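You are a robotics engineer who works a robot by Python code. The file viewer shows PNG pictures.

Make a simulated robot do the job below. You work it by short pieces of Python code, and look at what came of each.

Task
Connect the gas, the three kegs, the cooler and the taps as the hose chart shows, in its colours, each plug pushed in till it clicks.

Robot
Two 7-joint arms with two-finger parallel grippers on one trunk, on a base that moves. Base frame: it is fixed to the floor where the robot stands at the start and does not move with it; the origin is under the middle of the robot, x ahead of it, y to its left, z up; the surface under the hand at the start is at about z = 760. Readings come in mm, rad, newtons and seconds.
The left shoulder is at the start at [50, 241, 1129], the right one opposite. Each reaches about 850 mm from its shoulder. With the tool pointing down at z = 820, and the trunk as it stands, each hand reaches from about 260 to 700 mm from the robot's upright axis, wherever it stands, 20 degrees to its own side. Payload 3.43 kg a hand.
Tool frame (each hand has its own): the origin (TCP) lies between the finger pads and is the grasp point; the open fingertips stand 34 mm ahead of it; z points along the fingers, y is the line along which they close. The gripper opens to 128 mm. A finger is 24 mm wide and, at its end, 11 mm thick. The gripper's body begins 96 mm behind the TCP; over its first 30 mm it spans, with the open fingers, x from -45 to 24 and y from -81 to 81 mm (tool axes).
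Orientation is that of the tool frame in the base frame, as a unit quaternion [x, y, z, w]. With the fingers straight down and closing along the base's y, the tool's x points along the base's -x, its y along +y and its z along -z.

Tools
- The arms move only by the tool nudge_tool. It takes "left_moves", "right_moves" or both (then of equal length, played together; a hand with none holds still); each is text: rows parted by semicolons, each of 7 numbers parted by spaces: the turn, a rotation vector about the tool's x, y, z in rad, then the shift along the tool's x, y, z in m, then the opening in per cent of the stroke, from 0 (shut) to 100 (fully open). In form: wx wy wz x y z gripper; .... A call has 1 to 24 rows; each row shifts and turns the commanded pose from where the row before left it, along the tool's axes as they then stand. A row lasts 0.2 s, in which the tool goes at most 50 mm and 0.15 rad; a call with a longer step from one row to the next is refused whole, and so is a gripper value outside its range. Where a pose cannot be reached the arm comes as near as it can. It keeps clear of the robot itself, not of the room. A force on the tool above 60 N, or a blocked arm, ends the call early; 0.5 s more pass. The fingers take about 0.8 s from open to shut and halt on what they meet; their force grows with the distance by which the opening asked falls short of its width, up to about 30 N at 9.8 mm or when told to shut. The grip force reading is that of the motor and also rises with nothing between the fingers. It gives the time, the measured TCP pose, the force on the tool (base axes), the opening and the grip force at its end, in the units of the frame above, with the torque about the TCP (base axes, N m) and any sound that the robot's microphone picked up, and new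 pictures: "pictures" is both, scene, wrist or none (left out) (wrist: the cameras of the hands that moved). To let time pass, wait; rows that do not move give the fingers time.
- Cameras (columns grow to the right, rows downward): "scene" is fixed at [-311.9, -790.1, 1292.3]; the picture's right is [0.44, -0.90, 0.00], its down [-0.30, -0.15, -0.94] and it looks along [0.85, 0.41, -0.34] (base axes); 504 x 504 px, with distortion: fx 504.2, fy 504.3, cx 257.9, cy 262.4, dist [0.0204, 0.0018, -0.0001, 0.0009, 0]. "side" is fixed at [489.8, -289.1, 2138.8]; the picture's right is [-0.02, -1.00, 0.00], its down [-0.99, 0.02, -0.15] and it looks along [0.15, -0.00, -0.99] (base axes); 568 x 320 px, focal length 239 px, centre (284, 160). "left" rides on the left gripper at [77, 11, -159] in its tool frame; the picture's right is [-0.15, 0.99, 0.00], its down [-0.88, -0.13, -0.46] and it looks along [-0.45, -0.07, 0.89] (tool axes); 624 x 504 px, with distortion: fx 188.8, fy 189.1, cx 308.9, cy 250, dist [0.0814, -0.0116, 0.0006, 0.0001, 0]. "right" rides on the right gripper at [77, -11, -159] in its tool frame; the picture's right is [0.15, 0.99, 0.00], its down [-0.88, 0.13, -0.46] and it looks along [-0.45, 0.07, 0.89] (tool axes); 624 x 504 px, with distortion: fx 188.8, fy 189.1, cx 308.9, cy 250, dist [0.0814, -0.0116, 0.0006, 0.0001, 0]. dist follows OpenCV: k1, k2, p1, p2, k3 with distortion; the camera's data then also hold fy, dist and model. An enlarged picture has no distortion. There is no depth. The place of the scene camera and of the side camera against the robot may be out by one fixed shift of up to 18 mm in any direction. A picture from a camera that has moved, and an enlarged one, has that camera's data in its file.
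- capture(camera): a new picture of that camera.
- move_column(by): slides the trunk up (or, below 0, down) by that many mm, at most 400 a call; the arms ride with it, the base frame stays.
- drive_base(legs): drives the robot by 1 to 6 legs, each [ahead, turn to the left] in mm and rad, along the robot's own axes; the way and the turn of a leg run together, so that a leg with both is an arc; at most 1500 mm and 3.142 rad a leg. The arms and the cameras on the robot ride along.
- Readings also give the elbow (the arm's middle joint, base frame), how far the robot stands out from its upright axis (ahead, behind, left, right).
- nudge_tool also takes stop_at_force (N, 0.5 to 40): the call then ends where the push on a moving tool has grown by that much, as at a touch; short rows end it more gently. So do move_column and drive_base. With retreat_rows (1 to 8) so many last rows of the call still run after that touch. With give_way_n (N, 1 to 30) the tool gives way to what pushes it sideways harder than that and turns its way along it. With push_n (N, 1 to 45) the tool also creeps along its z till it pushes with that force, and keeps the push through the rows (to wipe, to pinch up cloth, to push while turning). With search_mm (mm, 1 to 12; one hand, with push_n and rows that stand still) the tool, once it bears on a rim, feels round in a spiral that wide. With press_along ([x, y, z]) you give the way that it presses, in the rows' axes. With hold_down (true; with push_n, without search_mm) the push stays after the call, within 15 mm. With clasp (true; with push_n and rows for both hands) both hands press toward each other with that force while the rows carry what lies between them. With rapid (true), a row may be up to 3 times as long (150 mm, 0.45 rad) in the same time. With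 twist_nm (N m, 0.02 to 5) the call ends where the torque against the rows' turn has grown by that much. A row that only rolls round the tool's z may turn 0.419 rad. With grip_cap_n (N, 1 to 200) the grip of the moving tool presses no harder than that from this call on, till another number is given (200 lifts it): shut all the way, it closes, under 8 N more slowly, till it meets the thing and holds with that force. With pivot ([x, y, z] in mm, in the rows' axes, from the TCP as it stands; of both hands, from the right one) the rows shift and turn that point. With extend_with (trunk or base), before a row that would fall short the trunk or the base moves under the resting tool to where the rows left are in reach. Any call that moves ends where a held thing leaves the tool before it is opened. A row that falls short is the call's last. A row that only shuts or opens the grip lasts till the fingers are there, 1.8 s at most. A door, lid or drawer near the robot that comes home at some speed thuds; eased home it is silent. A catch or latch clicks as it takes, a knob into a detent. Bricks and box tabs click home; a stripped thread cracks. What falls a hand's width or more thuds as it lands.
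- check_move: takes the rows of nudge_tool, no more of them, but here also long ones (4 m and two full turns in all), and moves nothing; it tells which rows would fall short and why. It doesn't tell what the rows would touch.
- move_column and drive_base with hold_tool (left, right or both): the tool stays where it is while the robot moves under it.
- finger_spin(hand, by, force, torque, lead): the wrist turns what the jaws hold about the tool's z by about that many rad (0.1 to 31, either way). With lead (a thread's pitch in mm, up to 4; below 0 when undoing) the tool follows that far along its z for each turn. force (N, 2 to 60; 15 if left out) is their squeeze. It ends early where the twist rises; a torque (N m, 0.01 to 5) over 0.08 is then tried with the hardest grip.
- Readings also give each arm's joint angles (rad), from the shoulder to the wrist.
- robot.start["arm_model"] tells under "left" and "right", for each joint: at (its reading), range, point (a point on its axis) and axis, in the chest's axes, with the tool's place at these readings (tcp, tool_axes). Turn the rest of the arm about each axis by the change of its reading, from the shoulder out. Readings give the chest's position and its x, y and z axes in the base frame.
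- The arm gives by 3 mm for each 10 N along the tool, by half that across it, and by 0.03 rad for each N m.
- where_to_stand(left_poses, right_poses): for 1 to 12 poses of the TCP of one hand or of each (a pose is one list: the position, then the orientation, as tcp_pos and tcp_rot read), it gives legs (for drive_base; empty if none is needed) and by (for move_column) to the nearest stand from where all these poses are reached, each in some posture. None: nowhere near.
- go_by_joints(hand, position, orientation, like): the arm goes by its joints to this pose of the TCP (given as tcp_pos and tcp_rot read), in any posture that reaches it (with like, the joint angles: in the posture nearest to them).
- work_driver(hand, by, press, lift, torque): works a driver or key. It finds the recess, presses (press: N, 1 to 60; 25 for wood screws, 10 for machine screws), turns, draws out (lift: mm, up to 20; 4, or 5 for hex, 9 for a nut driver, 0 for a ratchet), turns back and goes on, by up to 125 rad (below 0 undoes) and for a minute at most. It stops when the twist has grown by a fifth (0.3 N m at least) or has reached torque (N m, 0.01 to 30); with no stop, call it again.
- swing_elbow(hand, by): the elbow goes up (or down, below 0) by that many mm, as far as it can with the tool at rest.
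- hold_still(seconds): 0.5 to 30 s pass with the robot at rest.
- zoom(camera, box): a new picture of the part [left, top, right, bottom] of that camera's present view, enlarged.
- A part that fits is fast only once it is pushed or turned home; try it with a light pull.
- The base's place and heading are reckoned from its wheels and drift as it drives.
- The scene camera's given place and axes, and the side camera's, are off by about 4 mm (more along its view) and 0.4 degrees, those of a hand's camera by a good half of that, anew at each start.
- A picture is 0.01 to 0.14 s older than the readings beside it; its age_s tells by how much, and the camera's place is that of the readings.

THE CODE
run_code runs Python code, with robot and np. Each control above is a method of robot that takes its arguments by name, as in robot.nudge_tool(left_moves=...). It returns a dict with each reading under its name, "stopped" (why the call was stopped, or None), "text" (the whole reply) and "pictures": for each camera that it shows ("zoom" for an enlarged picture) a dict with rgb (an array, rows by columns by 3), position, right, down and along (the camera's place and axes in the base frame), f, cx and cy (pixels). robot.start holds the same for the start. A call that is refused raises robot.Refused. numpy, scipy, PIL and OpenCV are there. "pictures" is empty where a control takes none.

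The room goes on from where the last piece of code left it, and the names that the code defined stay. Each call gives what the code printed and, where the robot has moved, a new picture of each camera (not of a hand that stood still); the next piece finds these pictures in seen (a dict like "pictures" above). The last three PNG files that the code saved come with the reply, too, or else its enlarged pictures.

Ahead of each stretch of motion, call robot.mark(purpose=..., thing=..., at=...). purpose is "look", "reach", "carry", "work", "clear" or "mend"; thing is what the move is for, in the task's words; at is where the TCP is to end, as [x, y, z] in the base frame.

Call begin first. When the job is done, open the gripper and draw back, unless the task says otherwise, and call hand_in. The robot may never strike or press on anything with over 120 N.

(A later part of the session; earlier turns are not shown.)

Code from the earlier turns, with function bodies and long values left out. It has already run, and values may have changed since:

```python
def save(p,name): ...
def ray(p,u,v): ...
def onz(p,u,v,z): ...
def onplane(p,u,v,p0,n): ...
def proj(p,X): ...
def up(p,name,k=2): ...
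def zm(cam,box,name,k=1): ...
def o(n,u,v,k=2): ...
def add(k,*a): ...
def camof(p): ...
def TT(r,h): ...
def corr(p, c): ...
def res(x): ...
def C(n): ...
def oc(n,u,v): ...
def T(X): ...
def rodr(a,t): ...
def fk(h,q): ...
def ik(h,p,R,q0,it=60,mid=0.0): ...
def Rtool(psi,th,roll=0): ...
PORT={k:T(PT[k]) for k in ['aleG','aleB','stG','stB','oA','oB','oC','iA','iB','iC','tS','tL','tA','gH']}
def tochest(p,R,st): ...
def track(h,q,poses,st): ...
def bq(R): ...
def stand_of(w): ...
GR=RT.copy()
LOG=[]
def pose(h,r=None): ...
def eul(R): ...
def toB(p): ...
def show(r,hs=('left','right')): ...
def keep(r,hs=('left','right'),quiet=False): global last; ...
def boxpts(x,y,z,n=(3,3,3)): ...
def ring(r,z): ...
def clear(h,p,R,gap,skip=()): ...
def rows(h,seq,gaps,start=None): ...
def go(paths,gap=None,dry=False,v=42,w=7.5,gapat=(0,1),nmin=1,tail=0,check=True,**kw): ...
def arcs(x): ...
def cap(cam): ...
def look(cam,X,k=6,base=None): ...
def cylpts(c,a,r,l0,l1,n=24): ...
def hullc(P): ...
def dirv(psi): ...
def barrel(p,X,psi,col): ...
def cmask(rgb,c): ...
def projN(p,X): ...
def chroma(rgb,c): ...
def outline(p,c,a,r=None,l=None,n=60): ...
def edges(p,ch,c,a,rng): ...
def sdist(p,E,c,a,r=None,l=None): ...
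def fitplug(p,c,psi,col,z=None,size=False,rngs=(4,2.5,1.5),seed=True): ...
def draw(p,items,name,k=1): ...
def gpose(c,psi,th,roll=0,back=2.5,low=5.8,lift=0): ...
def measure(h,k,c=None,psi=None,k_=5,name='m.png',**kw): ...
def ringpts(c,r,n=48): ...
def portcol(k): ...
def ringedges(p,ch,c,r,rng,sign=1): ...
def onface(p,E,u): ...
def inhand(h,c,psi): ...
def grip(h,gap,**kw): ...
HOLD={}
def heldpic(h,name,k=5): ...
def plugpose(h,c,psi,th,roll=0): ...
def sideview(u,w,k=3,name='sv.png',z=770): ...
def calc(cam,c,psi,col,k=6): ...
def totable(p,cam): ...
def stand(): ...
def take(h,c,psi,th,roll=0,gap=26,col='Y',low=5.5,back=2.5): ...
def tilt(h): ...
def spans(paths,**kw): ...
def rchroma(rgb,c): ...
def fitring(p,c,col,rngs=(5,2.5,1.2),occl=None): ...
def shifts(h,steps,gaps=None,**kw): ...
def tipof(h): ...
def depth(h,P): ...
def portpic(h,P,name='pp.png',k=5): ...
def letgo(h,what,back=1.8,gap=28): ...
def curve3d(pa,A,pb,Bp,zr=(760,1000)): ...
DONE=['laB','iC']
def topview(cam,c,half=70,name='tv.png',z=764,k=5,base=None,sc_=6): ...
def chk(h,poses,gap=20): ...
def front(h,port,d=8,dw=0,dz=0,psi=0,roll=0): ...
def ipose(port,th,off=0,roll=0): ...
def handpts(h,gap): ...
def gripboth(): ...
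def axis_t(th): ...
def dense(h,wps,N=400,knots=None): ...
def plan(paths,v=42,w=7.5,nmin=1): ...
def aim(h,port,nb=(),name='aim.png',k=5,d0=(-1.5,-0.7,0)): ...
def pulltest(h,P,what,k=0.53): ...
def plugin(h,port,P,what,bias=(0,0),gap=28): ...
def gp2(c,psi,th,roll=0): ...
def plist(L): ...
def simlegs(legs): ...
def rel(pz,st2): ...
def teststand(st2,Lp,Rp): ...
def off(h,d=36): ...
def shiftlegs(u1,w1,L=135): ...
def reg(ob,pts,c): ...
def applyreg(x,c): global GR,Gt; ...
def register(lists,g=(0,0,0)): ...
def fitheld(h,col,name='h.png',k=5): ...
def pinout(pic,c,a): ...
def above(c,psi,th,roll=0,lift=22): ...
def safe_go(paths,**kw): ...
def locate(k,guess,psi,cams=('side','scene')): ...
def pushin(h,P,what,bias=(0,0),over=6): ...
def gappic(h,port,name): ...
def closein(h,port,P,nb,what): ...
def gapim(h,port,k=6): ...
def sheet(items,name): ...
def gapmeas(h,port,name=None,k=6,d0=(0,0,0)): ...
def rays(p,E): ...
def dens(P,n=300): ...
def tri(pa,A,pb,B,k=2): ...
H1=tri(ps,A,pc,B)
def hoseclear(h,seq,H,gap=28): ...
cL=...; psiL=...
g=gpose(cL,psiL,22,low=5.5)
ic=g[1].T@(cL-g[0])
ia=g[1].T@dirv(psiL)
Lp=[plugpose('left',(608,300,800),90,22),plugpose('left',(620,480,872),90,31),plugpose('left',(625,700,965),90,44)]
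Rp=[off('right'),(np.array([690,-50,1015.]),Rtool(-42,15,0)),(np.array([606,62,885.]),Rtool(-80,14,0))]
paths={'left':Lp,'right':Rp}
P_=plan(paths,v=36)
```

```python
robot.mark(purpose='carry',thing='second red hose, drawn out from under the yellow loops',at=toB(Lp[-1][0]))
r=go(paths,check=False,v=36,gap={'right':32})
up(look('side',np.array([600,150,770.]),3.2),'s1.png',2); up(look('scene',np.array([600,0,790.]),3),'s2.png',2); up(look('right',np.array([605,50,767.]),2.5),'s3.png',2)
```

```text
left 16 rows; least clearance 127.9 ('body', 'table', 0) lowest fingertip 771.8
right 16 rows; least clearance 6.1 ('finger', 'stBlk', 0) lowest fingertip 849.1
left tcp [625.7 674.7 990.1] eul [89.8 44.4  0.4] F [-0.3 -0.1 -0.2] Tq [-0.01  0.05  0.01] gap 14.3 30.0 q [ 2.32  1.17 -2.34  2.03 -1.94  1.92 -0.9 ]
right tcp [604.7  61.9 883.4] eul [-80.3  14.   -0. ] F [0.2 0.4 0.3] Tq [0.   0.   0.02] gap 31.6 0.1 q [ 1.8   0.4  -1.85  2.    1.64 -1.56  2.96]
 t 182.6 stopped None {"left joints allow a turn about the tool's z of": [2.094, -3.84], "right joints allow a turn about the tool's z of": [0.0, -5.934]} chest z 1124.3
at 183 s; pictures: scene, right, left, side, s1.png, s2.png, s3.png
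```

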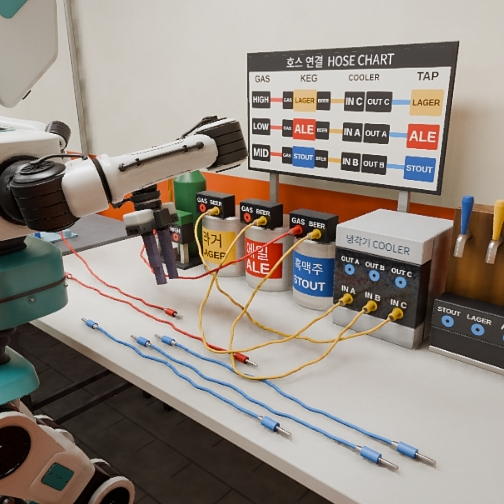

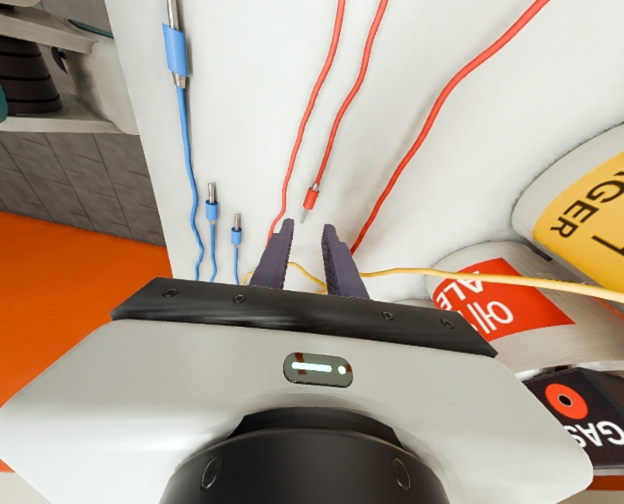

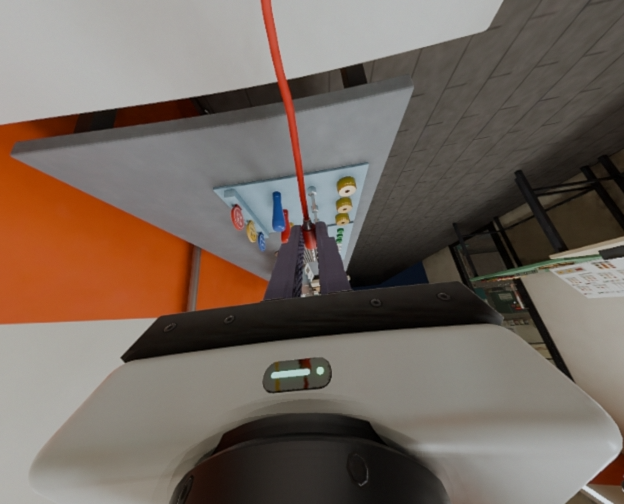

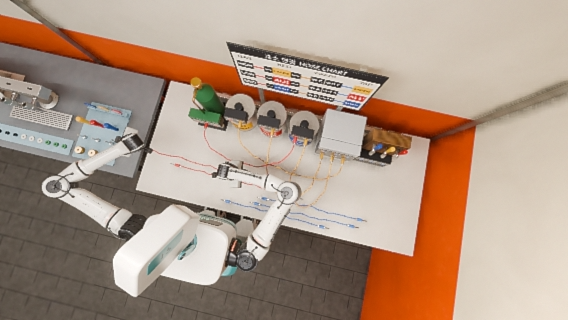

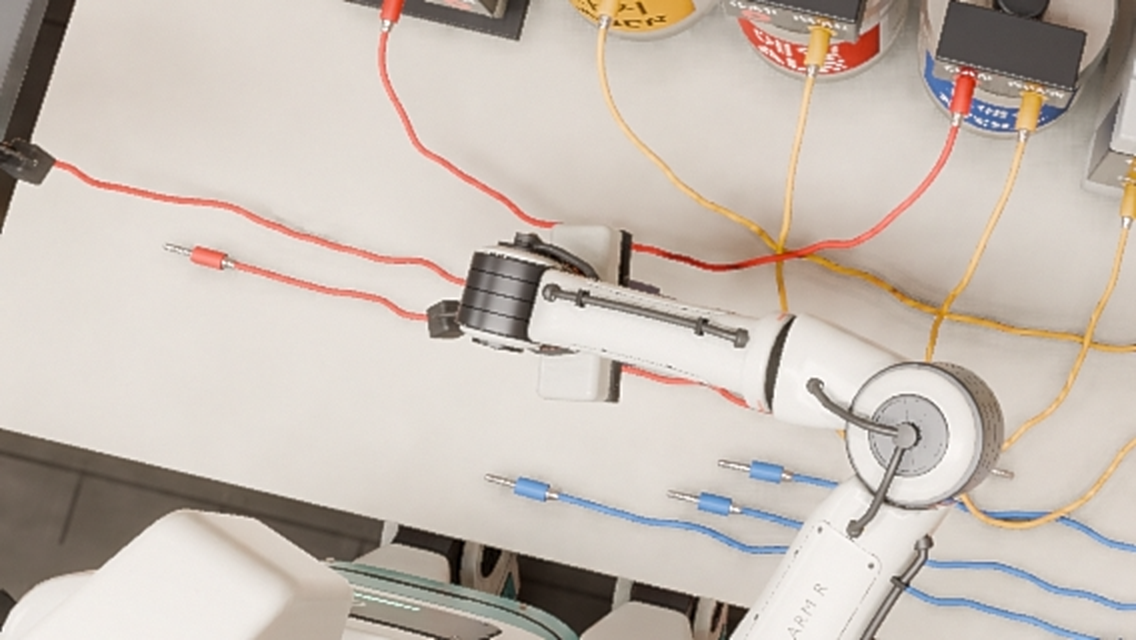

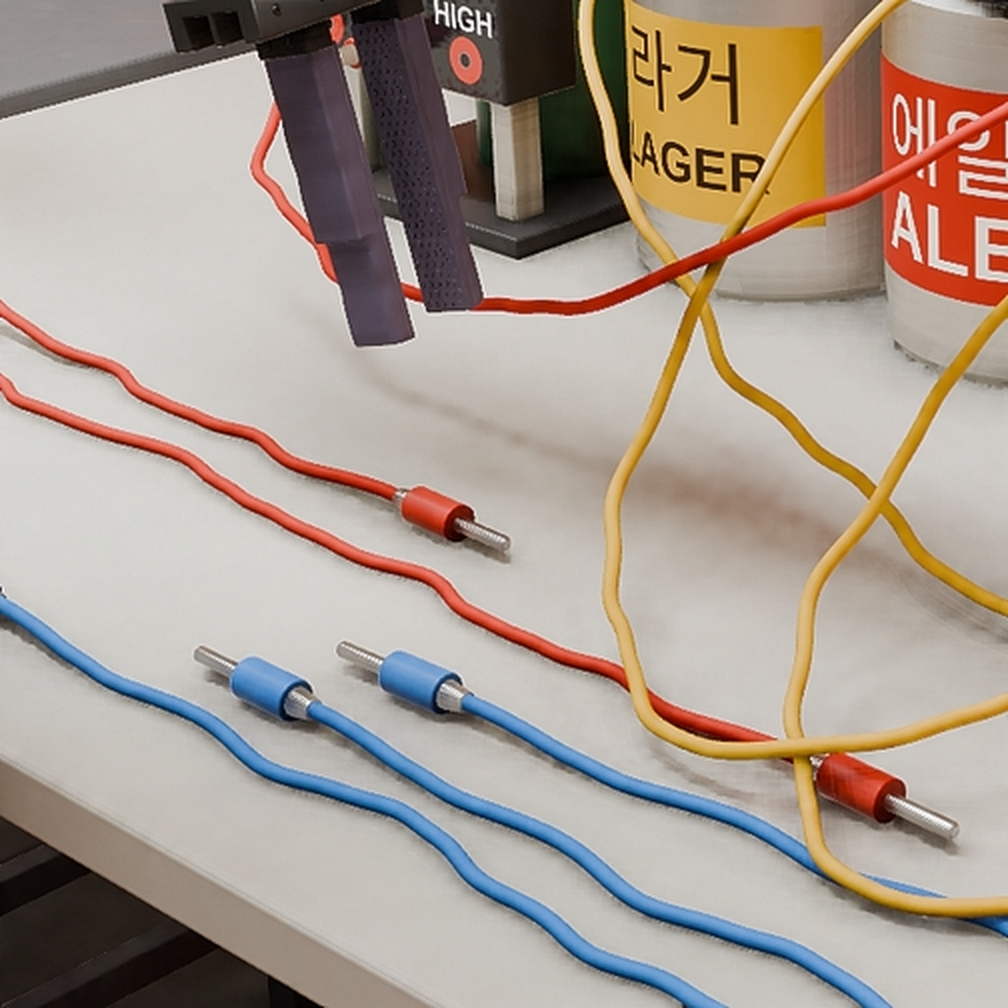

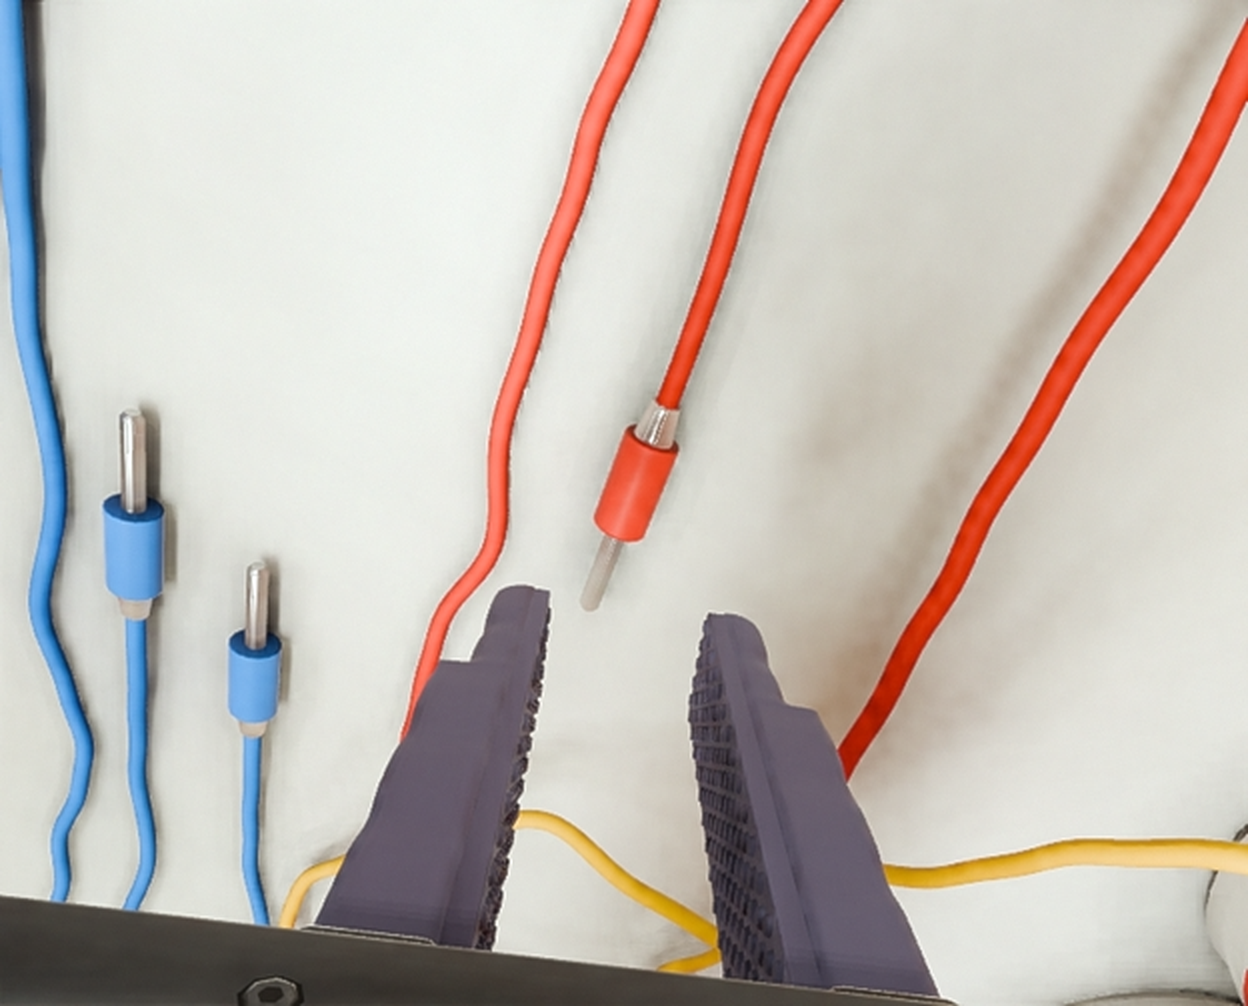

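```python
b=cap('right'); gss=onz(b,311,199,767.5); print(gss)
cR,psiR=measure('right','R2R',gss,-92)
pp=look('scene',cR,6); print(fitplug(pp,cR,psiR,'R')[0])
p=look('right',cR,5); ch=rchroma(p['rgb'],'R')
for v in range(180,320,20):
    xs=np.where(ch[v,100:230]>0.25)[0]+100
    if len(xs): print(v,(onz(p,xs.max()+1,v+.5,762.6)-cR).round(1))
for ps_,th in ((-90,12),(-85,12),(-82,12),(-80,14),(-78,14)):
    g=gpose(cR,ps_,th,low=5.2); print(ps_,th,chk('right',[g])[:160])
```

```text
[607.73   51.946 767.5  ]
R2R right [607.1  52.5 767.5] psi -91.7 vs [-0.6  0.5  0. ] 53 0.21
[608.619  51.714 -91.908]
180 [-36.    7.   -4.9]
200 [-35.9   0.9  -4.9]
220 [-35.1  -5.   -4.9]
240 [-34.  -10.9  -4.9]
260 [-32.5 -17.   -4.9]
280 [-31.1 -23.3  -4.9]
300 [-30.4 -30.   -4.9]
-90 12 every row is in reach
-85 12 every row is in reach
-82 12 every row is in reach
-80 14 every row is in reach
-78 14 every row is in reach
at 183 s; pictures: scene, side, m.png
```

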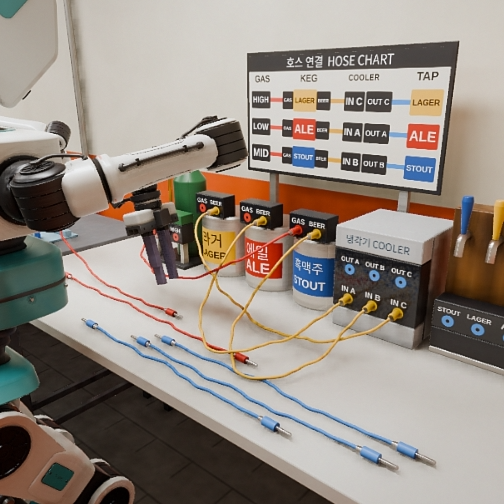

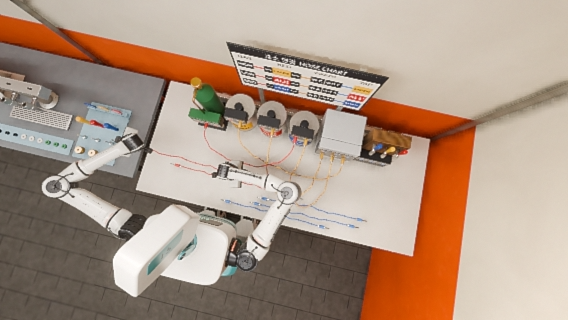

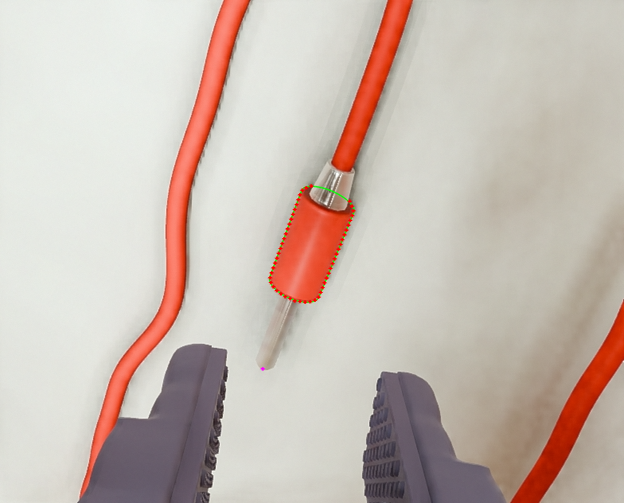

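```python
g=gpose(cR,-85,14,low=5.2)
robot.mark(purpose='reach',thing='second red hose, right plug',at=toB(g[0]))
_=take('right',cR,-85,14,gap=29,col='R',low=5.2)
print(HOLD['right'],tilt('right'))
```

```text
right 10 rows; least clearance 125.4 ('body', 'table', 8) lowest fingertip 762.2
right tcp [607.8  62.4 797. ] eul [-85.1  13.9   0.5] F [0.6 0.2 0.5] Tq [ 0.03  0.02 -0.01] gap 28.6 0.0 q [ 2.03  0.08 -2.41  1.92  1.82 -0.95  3.02]
 t 184.9 stopped None {"right joints allow a turn about the tool's z of": [0.0, -5.934]} chest z 1126.1
miss [ 1.5 -0.2 -1. ]
right tcp [607.9  62.3 797. ] eul [-85.1  13.9   0.5] F [-0.2  0.8  1.2] Tq [ 0.   -0.01  0.  ] gap 14.5 30.0 q [ 2.03  0.08 -2.41  1.92  1.82 -0.95  3.02]
 t 185.7 stopped None {'left_mean force': [0.06, -0.22, -0.29], 'right_mean force': [-0.14, -0.07, -0.04], "right joints allow a turn about the tool's z of": [0.0, -5.934]} chest z 1126.0
right in hand [-1.96  0.   32.  ] shift [-0.48] 7 finger to face 3.8
(array([-1.958,  0.   , 31.996]), array([-0.97 ,  0.   ,  0.242])) 14.0
at 186 s; pictures: scene, right, side, h.png
```

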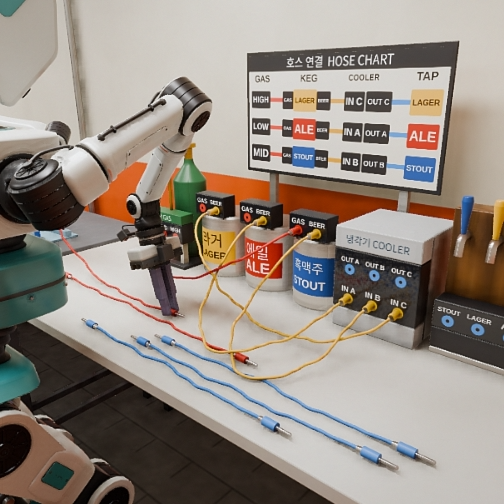

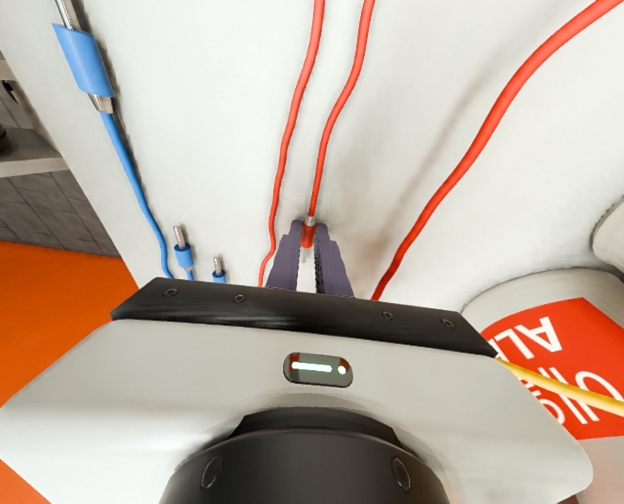

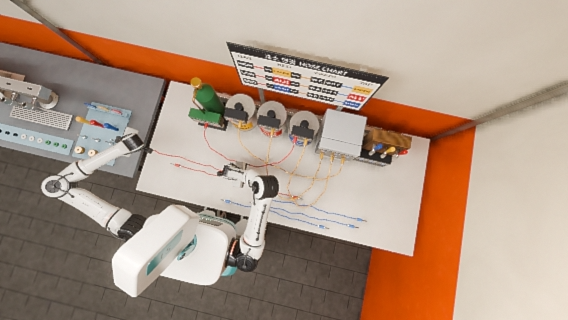

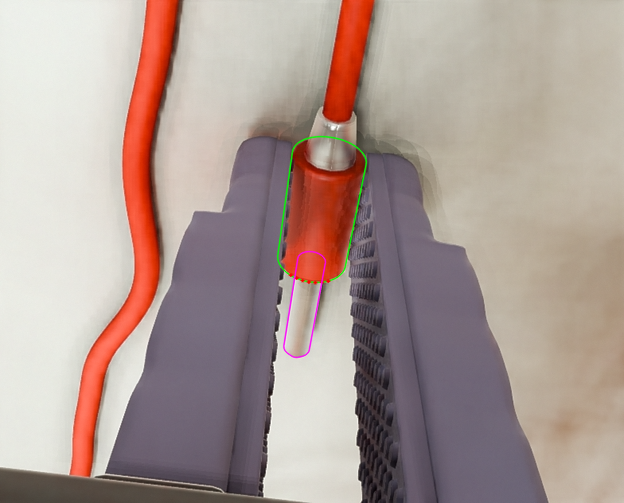

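```python
Lp=[plugpose('left',(630,660,968),78,39),plugpose('left',(700,490,925),32,27),front('left','gL',9)]
Rp=[plugpose('right',(608,52,860),-76,14),plugpose('right',(690,36,965),-32,14),front('right','aleG',9)]
paths={'left':Lp,'right':Rp}; spans(paths,v=36)
P_=plan(paths,v=36); print(hoseclear('right',P_['right'],H1,15), hoseclear('left',P_['left'],H1,15))
robot.mark(purpose='carry',thing='second red hose to gas LOW and Ale GAS',at=toB(Rp[-1][0]))
r=safe_go(paths,v=36)
if r is not None and not r['stopped']:
    PLa=aim('left','gL',['gH'],'a_left.png',d0=(0,-0.5,0))
    PRa=aim('right','aleG',['laG'],'a_right.png',d0=(0.5,-0.5,0))
```

```text
span [669. 652. 629. 600. 572. 545. 520. 496. 474. 453. 435. 418. 404. 394. 389.]
[(np.float64(39.8), 'finger', 0), (np.float64(41.6), 'finger', 1), (np.float64(43.9), 'finger', 2)] [(np.float64(45.8), 'finger', 14), (np.float64(52.4), 'finger', 13), (np.float64(72.1), 'finger', 12)]
left 15 rows; least clearance 40.9 ('finger', 'manifold', 14) lowest fingertip 852.9
right 15 rows; least clearance 42.8 ('finger', 'aleBlk', 14) lowest fingertip 776.8
check: every row is in reach
left 15 rows; least clearance 40.9 ('finger', 'manifold', 14) lowest fingertip 852.9
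right 15 rows; least clearance 42.8 ('finger', 'aleBlk', 14) lowest fingertip 776.8
left tcp [771.2 403.7 888.8] eul [ 0.4 22.1 -0.5] F [-0.1 -0.   0.7] Tq [-0.02 -0.05  0.  ] gap 14.3 30.1 q [ 1.94  0.8  -2.11  1.84 -1.75  1.04 -2.04]
right tcp [801.   29.2 990.6] eul [ 0.3 13.9  0.2] F [ 0.1  0.2 -0.2] Tq [-0.01 -0.01  0.01] gap 14.6 30.1 q [ 2.08  0.44 -2.05  1.46  1.87 -1.25  0.9 ]
 t 189.2 stopped None {"left joints allow a turn about the tool's z of": [0.873, -5.061], "right joints allow a turn about the tool's z of": [2.269, -3.84]} chest z 1126.4
  gL by size [-1.83 -0.37 -0.98] 41 0.036
  gH by size [-3.24  0.42  0.38] 72 0.043
left gL offset [-2.27 -0.26 -0.65] [ 0.02  -0.002  0.001] | tip-port [-7.71  0.9   0.67] axis [1.    0.007 0.002]
  aleG by size [ 0.22 -0.24  0.45] 36 0.035
  laG by size [-0.82 -1.04  1.36] 72 0.04
right aleG offset [-0.09 -0.31  0.73] [ 0.016 -0.     0.   ] | tip-port [-7.3   2.38  0.39] axis [ 1.     0.005 -0.003]
at 189 s; pictures: scene, right, left, side, a_left.png, a_right.png
```

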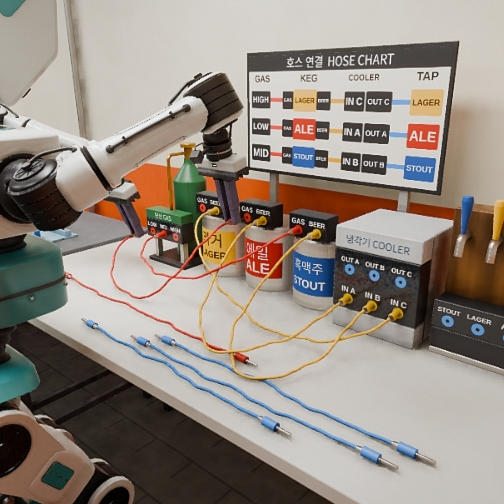

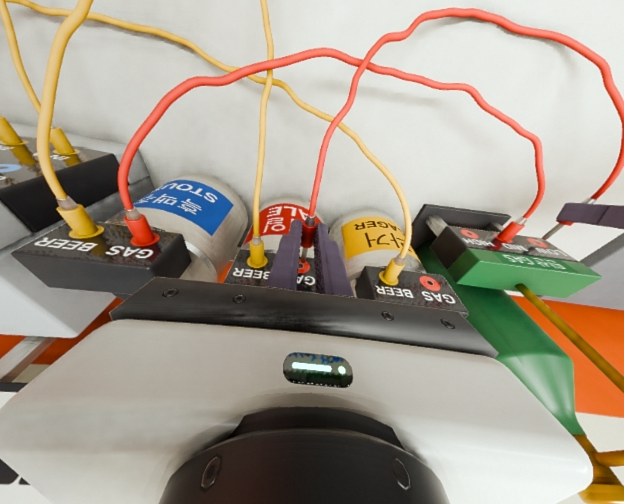

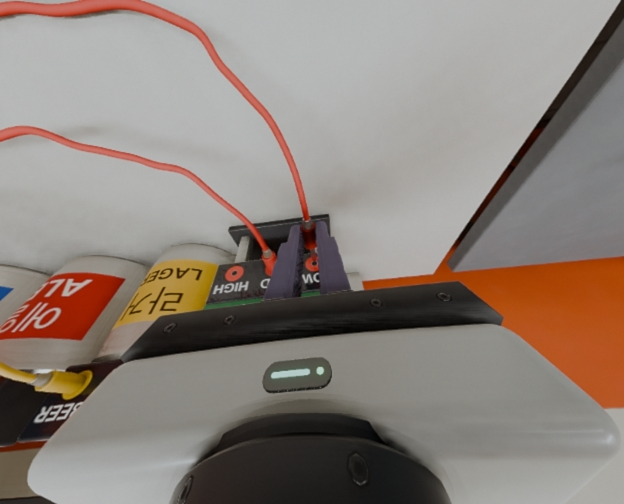

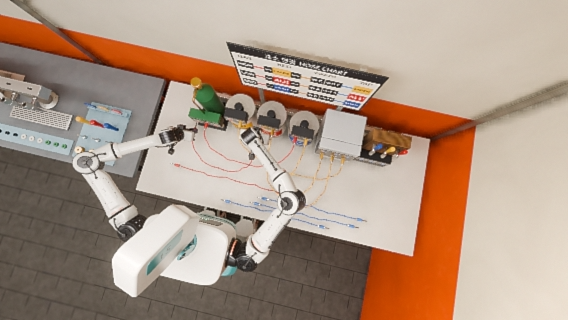

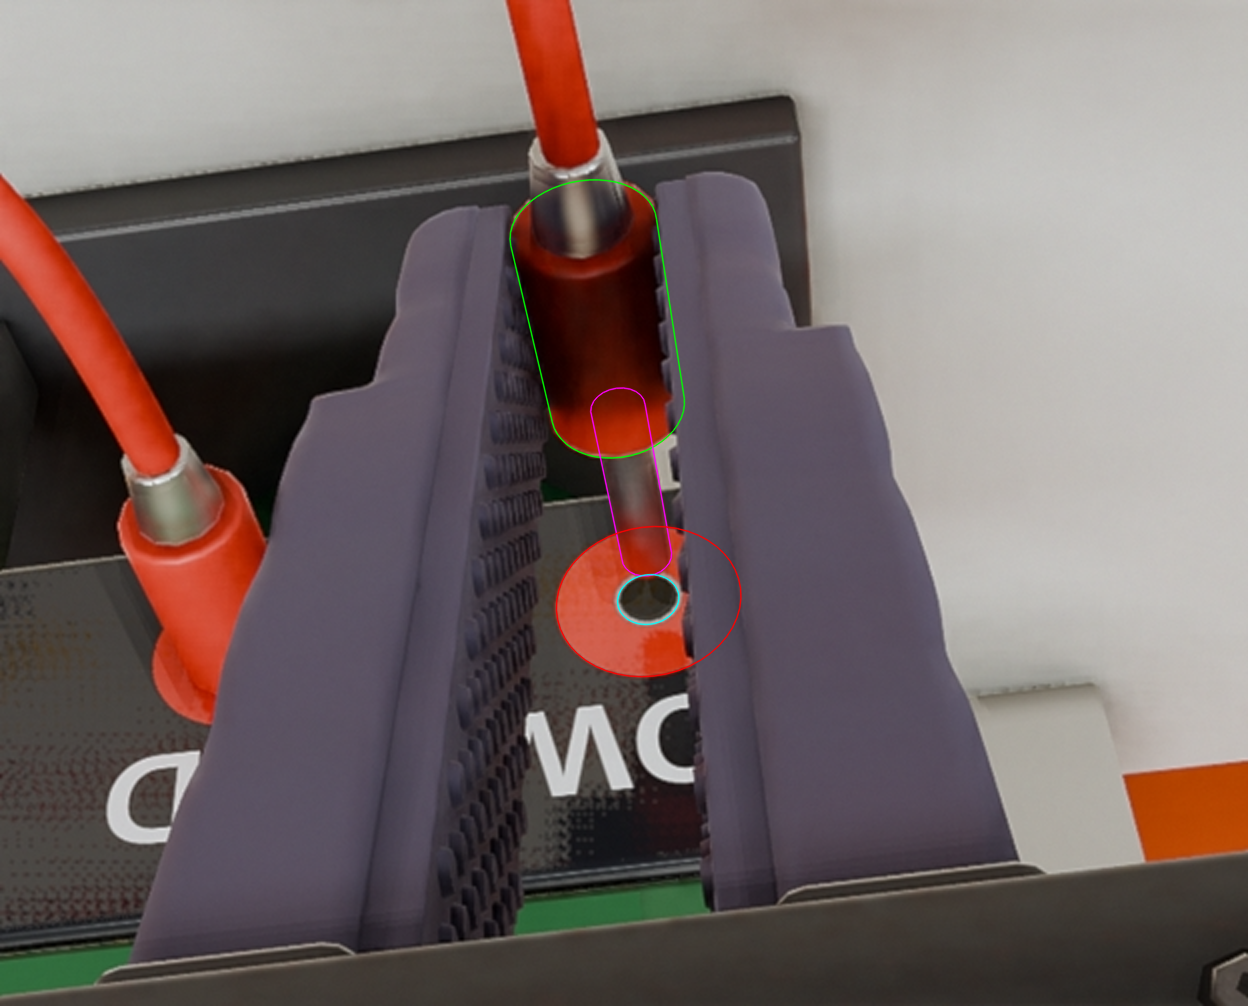

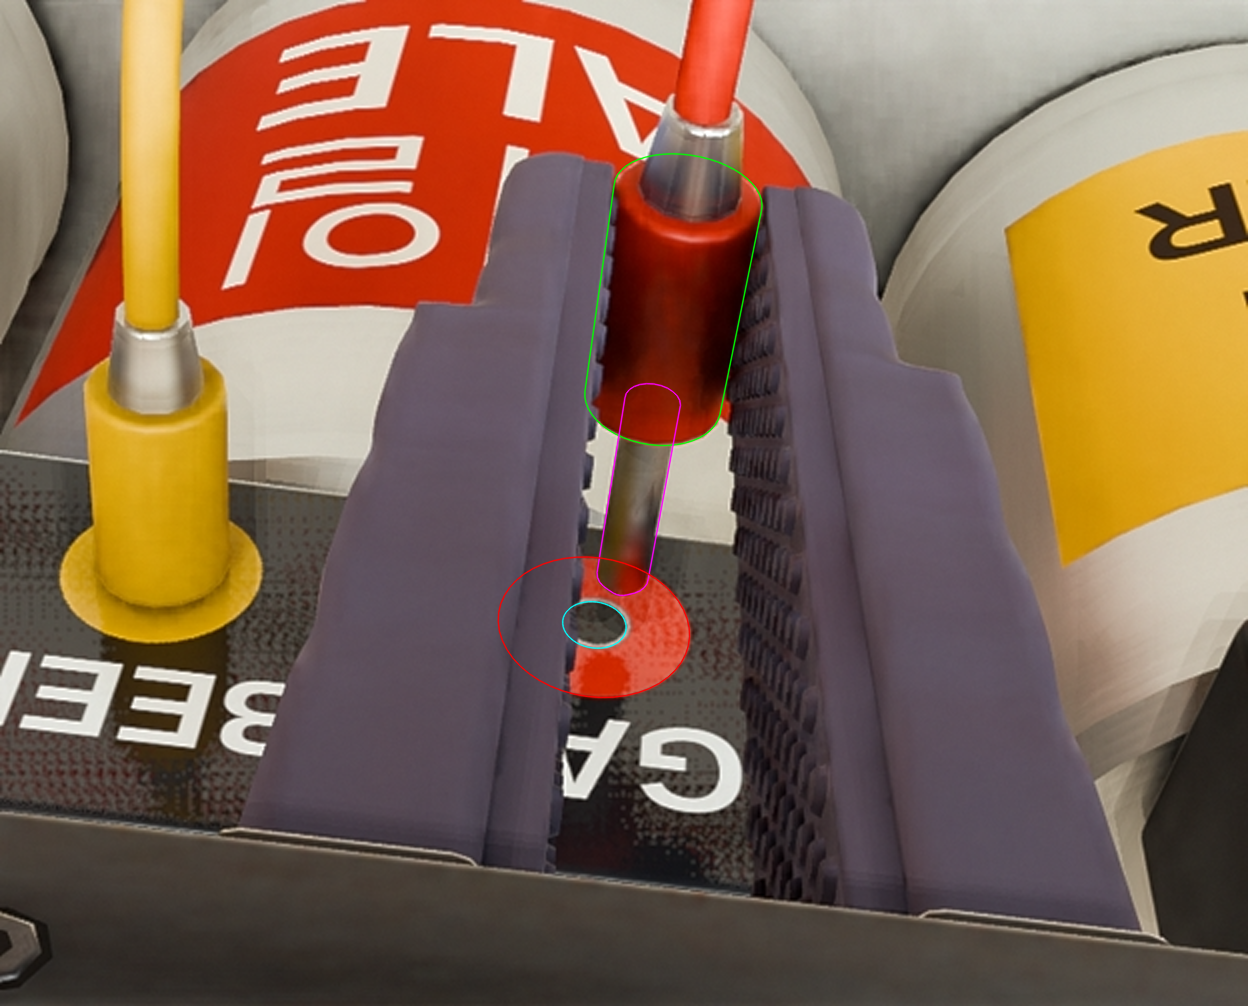

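```python
def plugin(h,port,P,what,bias=(0,0),gap=28):
    n0=len(LOG); r=pushin(h,P,what,bias,over=8)
    snapped=lambda:any('snap' in str(e.get('heard')) for e in LOG[n0:])
    F=-(GR.T@np.array(r[h+'_ft_force']))[0]
    if not snapped() and (tipof(h)-P)[0]>20 and F<22:
        r=shifts(h,[[2.5,0,0],[2.5,0,0],[0,0,0]],stop_at_force=16); depth(h,P)
    if not snapped(): print('NO SNAP at',port); portpic(h,P,port+'.png'); return False
    ok,Fm=pulltest(h,P,what,k=0.5)
    if ok: letgo(h,what,0.5*Fm,gap); DONE.append(port)
    gappic(h,port,port+'.png'); return ok
what='red hose plug into gas LOW'
PLa=closein('left','gL',PLa,['gH'],what)
ok=plugin('left','gL',PLa,what)
```

```text
left tcp [778.1 402.8 889.2] eul [ 0.3 22.1 -0.4] F [ 0.4 -0.6 -0.6] Tq [-0.01 -0.    0.  ] gap 14.3 30.2 q [ 1.93  0.79 -2.1   1.83 -1.74  1.04 -2.05]
 t 190.0 stopped None {"left joints allow a turn about the tool's z of": [0.873, -5.061]} chest z 1126.4
  gL by size [ 1.65 -0.68  0.1 ] 40 0.043
  gH by size [-0.23  0.13  1.19] 72 0.044
left gL offset [ 0.98 -0.54  0.59] [ 0.021  0.002 -0.001] | tip-port [-4.07  0.22 -0.19] axis [1.    0.005 0.002]
left tcp [791.5 403.  887.9] eul [ 0.4 21.9 -0.2] F [-0.3  1.8  0.3] Tq [0.06 0.02 0.08] gap 14.3 29.7 q [ 1.91  0.76 -2.09  1.76 -1.72  1.04 -2.08]
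 t 191.5 stopped None {"left joints allow a turn about the tool's z of": [0.873, -5.061]} chest z 1126.4
   tip - port [ 9.3  0.7 -1.6]
left tcp [812.5 402.1 890.4] eul [ 0.5 20.8 -0.1] F [-18.2   1.4   2.8] Tq [0.07 0.44 0.  ] gap 14.3 29.7 q [ 1.88  0.71 -2.07  1.64 -1.66  1.04 -2.17]
 t 193.6 stopped None {"left joints allow a turn about the tool's z of": [0.698, -5.236], 'heard': 'snap'} chest z 1126.5
   tip - port [29.6 -0.1 -0.4]
left tcp [811.4 400.9 888. ] eul [ 0.5 22.5 -0.3] F [ 4.  -0.1  2.3] Tq [-0.01 -0.1   0.03] gap 14.3 30.4 q [ 1.88  0.73 -2.07  1.68 -1.71  1.03 -2.13]
 t 194.5 stopped None {'left_mean force': [2.5, 0.4, 2.03], 'right_mean force': [0.23, 0.28, -0.31], "left joints allow a turn about the tool's z of": [0.873, -5.236]} chest z 1126.6
   tip - port [29.5 -1.3 -0.9]
pull 2.3 holds
left tcp [810.7 402.3 887.7] eul [ 0.3 22.  -0.4] F [-1.   0.6  0.5] Tq [-0.02  0.01  0.01] gap 28.4 0.2 q [ 1.88  0.72 -2.07  1.67 -1.69  1.03 -2.14]
 t 195.2 stopped None {"left joints allow a turn about the tool's z of": [0.873, -5.236]} chest z 1126.5
at 195 s; pictures: scene, left, side, a_left.png, gL.png
```

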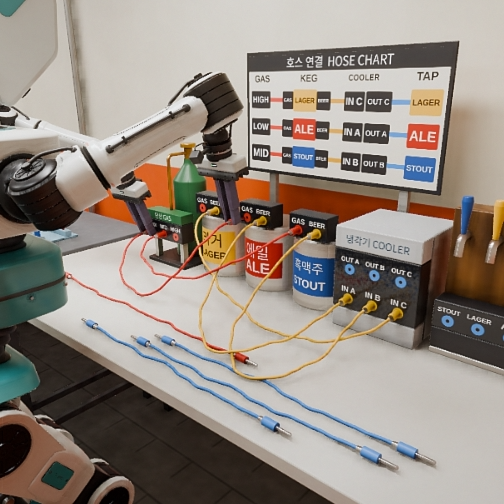

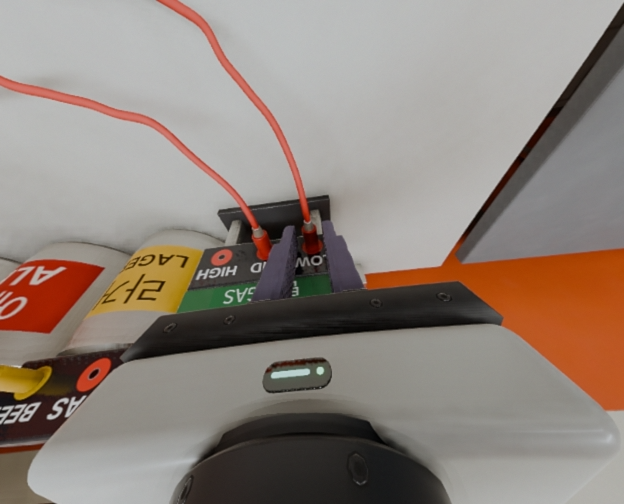

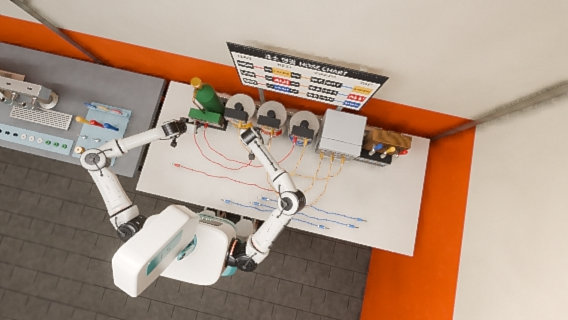

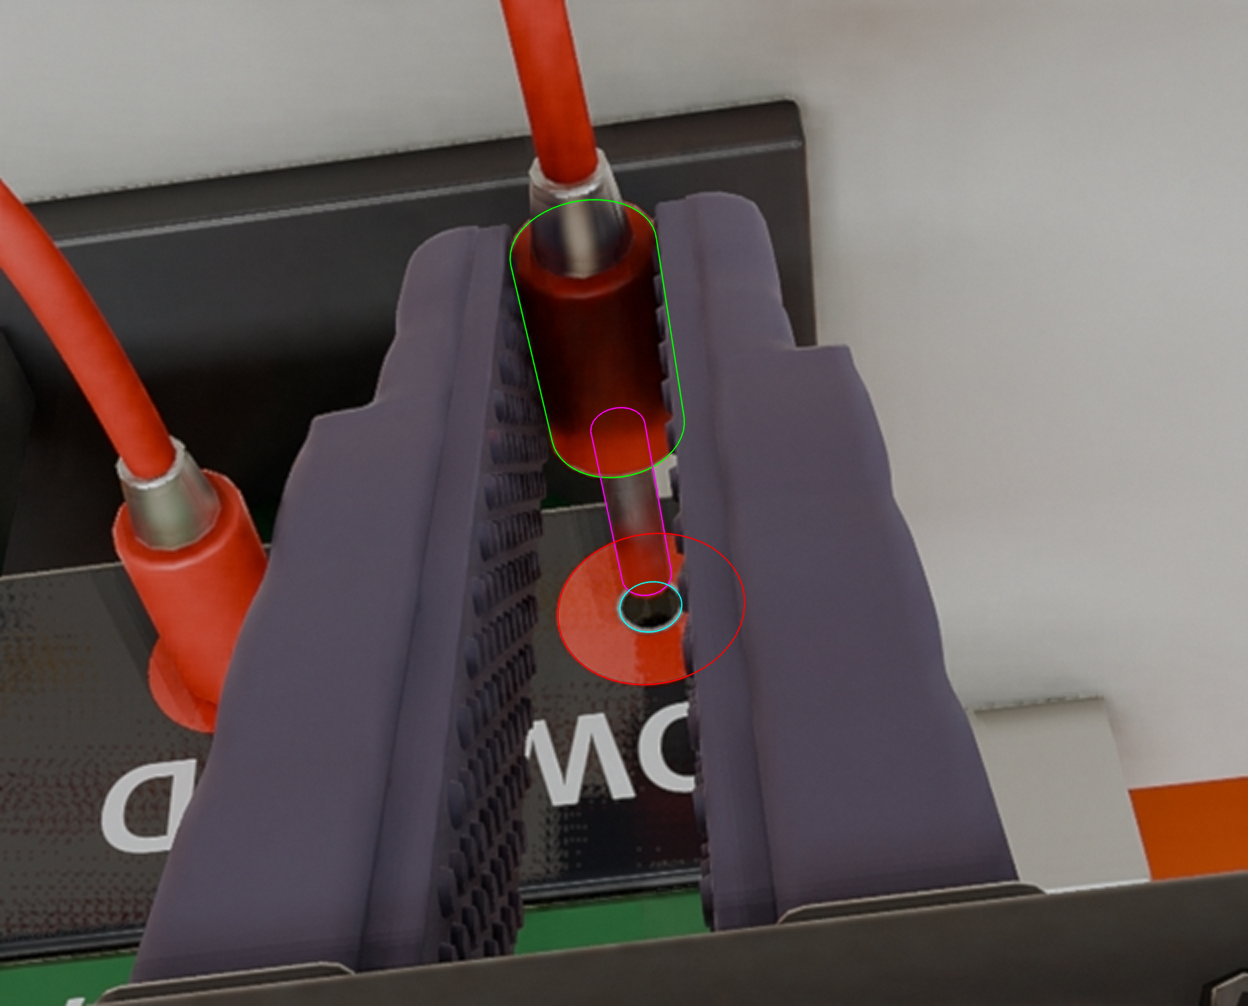

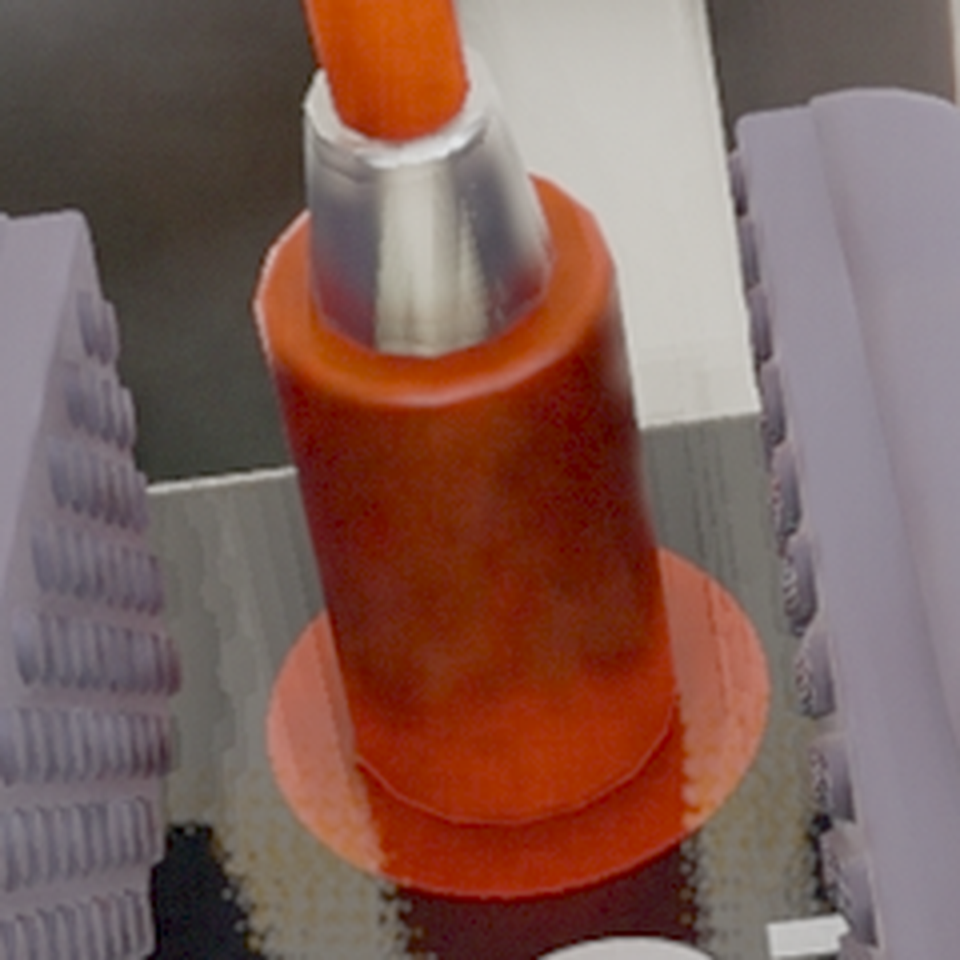

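```python
what='red hose plug into Ale GAS'
PRa=closein('right','aleG',PRa,['laG'],what)
ok=plugin('right','aleG',PRa,what)
gapmeas('right','aleB',d0=PRa-PORT['aleG']); gapmeas('right','aleG',d0=PRa-PORT['aleG'])
gappic('right','aleB','g1.png')
```

```text
right tcp [804.9  27.3 990.7] eul [ 0.2 13.9  0.1] F [-0.8  0.4 -0.2] Tq [ 0.    0.03 -0.02] gap 14.6 29.8 q [ 2.08  0.44 -2.05  1.44  1.87 -1.25  0.89]
 t 195.9 stopped None {"right joints allow a turn about the tool's z of": [2.269, -3.84]} chest z 1126.5
  aleG by size [ 1.1  -0.52 -0.98] 41 0.035
  laG by size [-0.6  -1.58  0.15] 72 0.049
right aleG offset [ 0.55 -0.64 -0.45] [ 0.02  -0.002  0.002] | tip-port [-4.1   0.68  1.69] axis [ 1.     0.003 -0.002]
right tcp [818.4  25.5 990.5] eul [ 0.2 13.6  0.1] F [-2.5  0.  -0.3] Tq [ 0.01  0.08 -0.05] gap 14.6 29.4 q [ 2.05  0.42 -2.04  1.37  1.88 -1.26  0.85]
 t 197.5 stopped None {"right joints allow a turn about the tool's z of": [2.269, -3.84]} chest z 1126.7
   tip - port [ 9.3 -1.2  1.3]
right tcp [839.2  30.2 991.3] eul [-0.1 12.8  0. ] F [-17.1  -0.2   3.7] Tq [-0.04  0.32 -0.22] gap 14.6 30.5 q [ 2.    0.35 -2.02  1.22  1.9  -1.3   0.77]
 t 199.8 stopped None {"right joints allow a turn about the tool's z of": [2.443, -3.665], 'heard': 'snap'} chest z 1126.6
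   tip - port [29.7  3.3  1.3]
right tcp [838.7  28.9 989.6] eul [ 0.1 14.   0.4] F [4.8 3.3 0.3] Tq [ 0.07 -0.04  0.03] gap 14.6 29.9 q [ 2.03  0.38 -2.05  1.27  1.9  -1.26  0.79]
 t 200.7 stopped None {'left_mean force': [-0.15, -0.18, -0.14], 'right_mean force': [4.47, 2.15, 0.23], "right joints allow a turn about the tool's z of": [2.269, -3.84]} chest z 1125.1
   tip - port [29.8  2.3  0.7]
pull 3.9 holds
right tcp [838.2  26.5 989.1] eul [ 0.2 13.9  0.2] F [-0.2  0.8  0.6] Tq [ 0.   -0.01  0.01] gap 28.6 0.1 q [ 2.03  0.37 -2.05  1.26  1.9  -1.26  0.78]
 t 201.7 stopped None {"right joints allow a turn about the tool's z of": [2.443, -3.84]} chest z 1125.7
right aleB ring [0.55 2.33 0.37] 52 0.042 edge at 1.3 darkest 0.9
right aleG ring [0.55 2.02 1.16] 52 0.05 edge at 0.85 darkest 0.55
at 202 s; pictures: scene, right, side, a_right.png, aleG.png, g1.png
```

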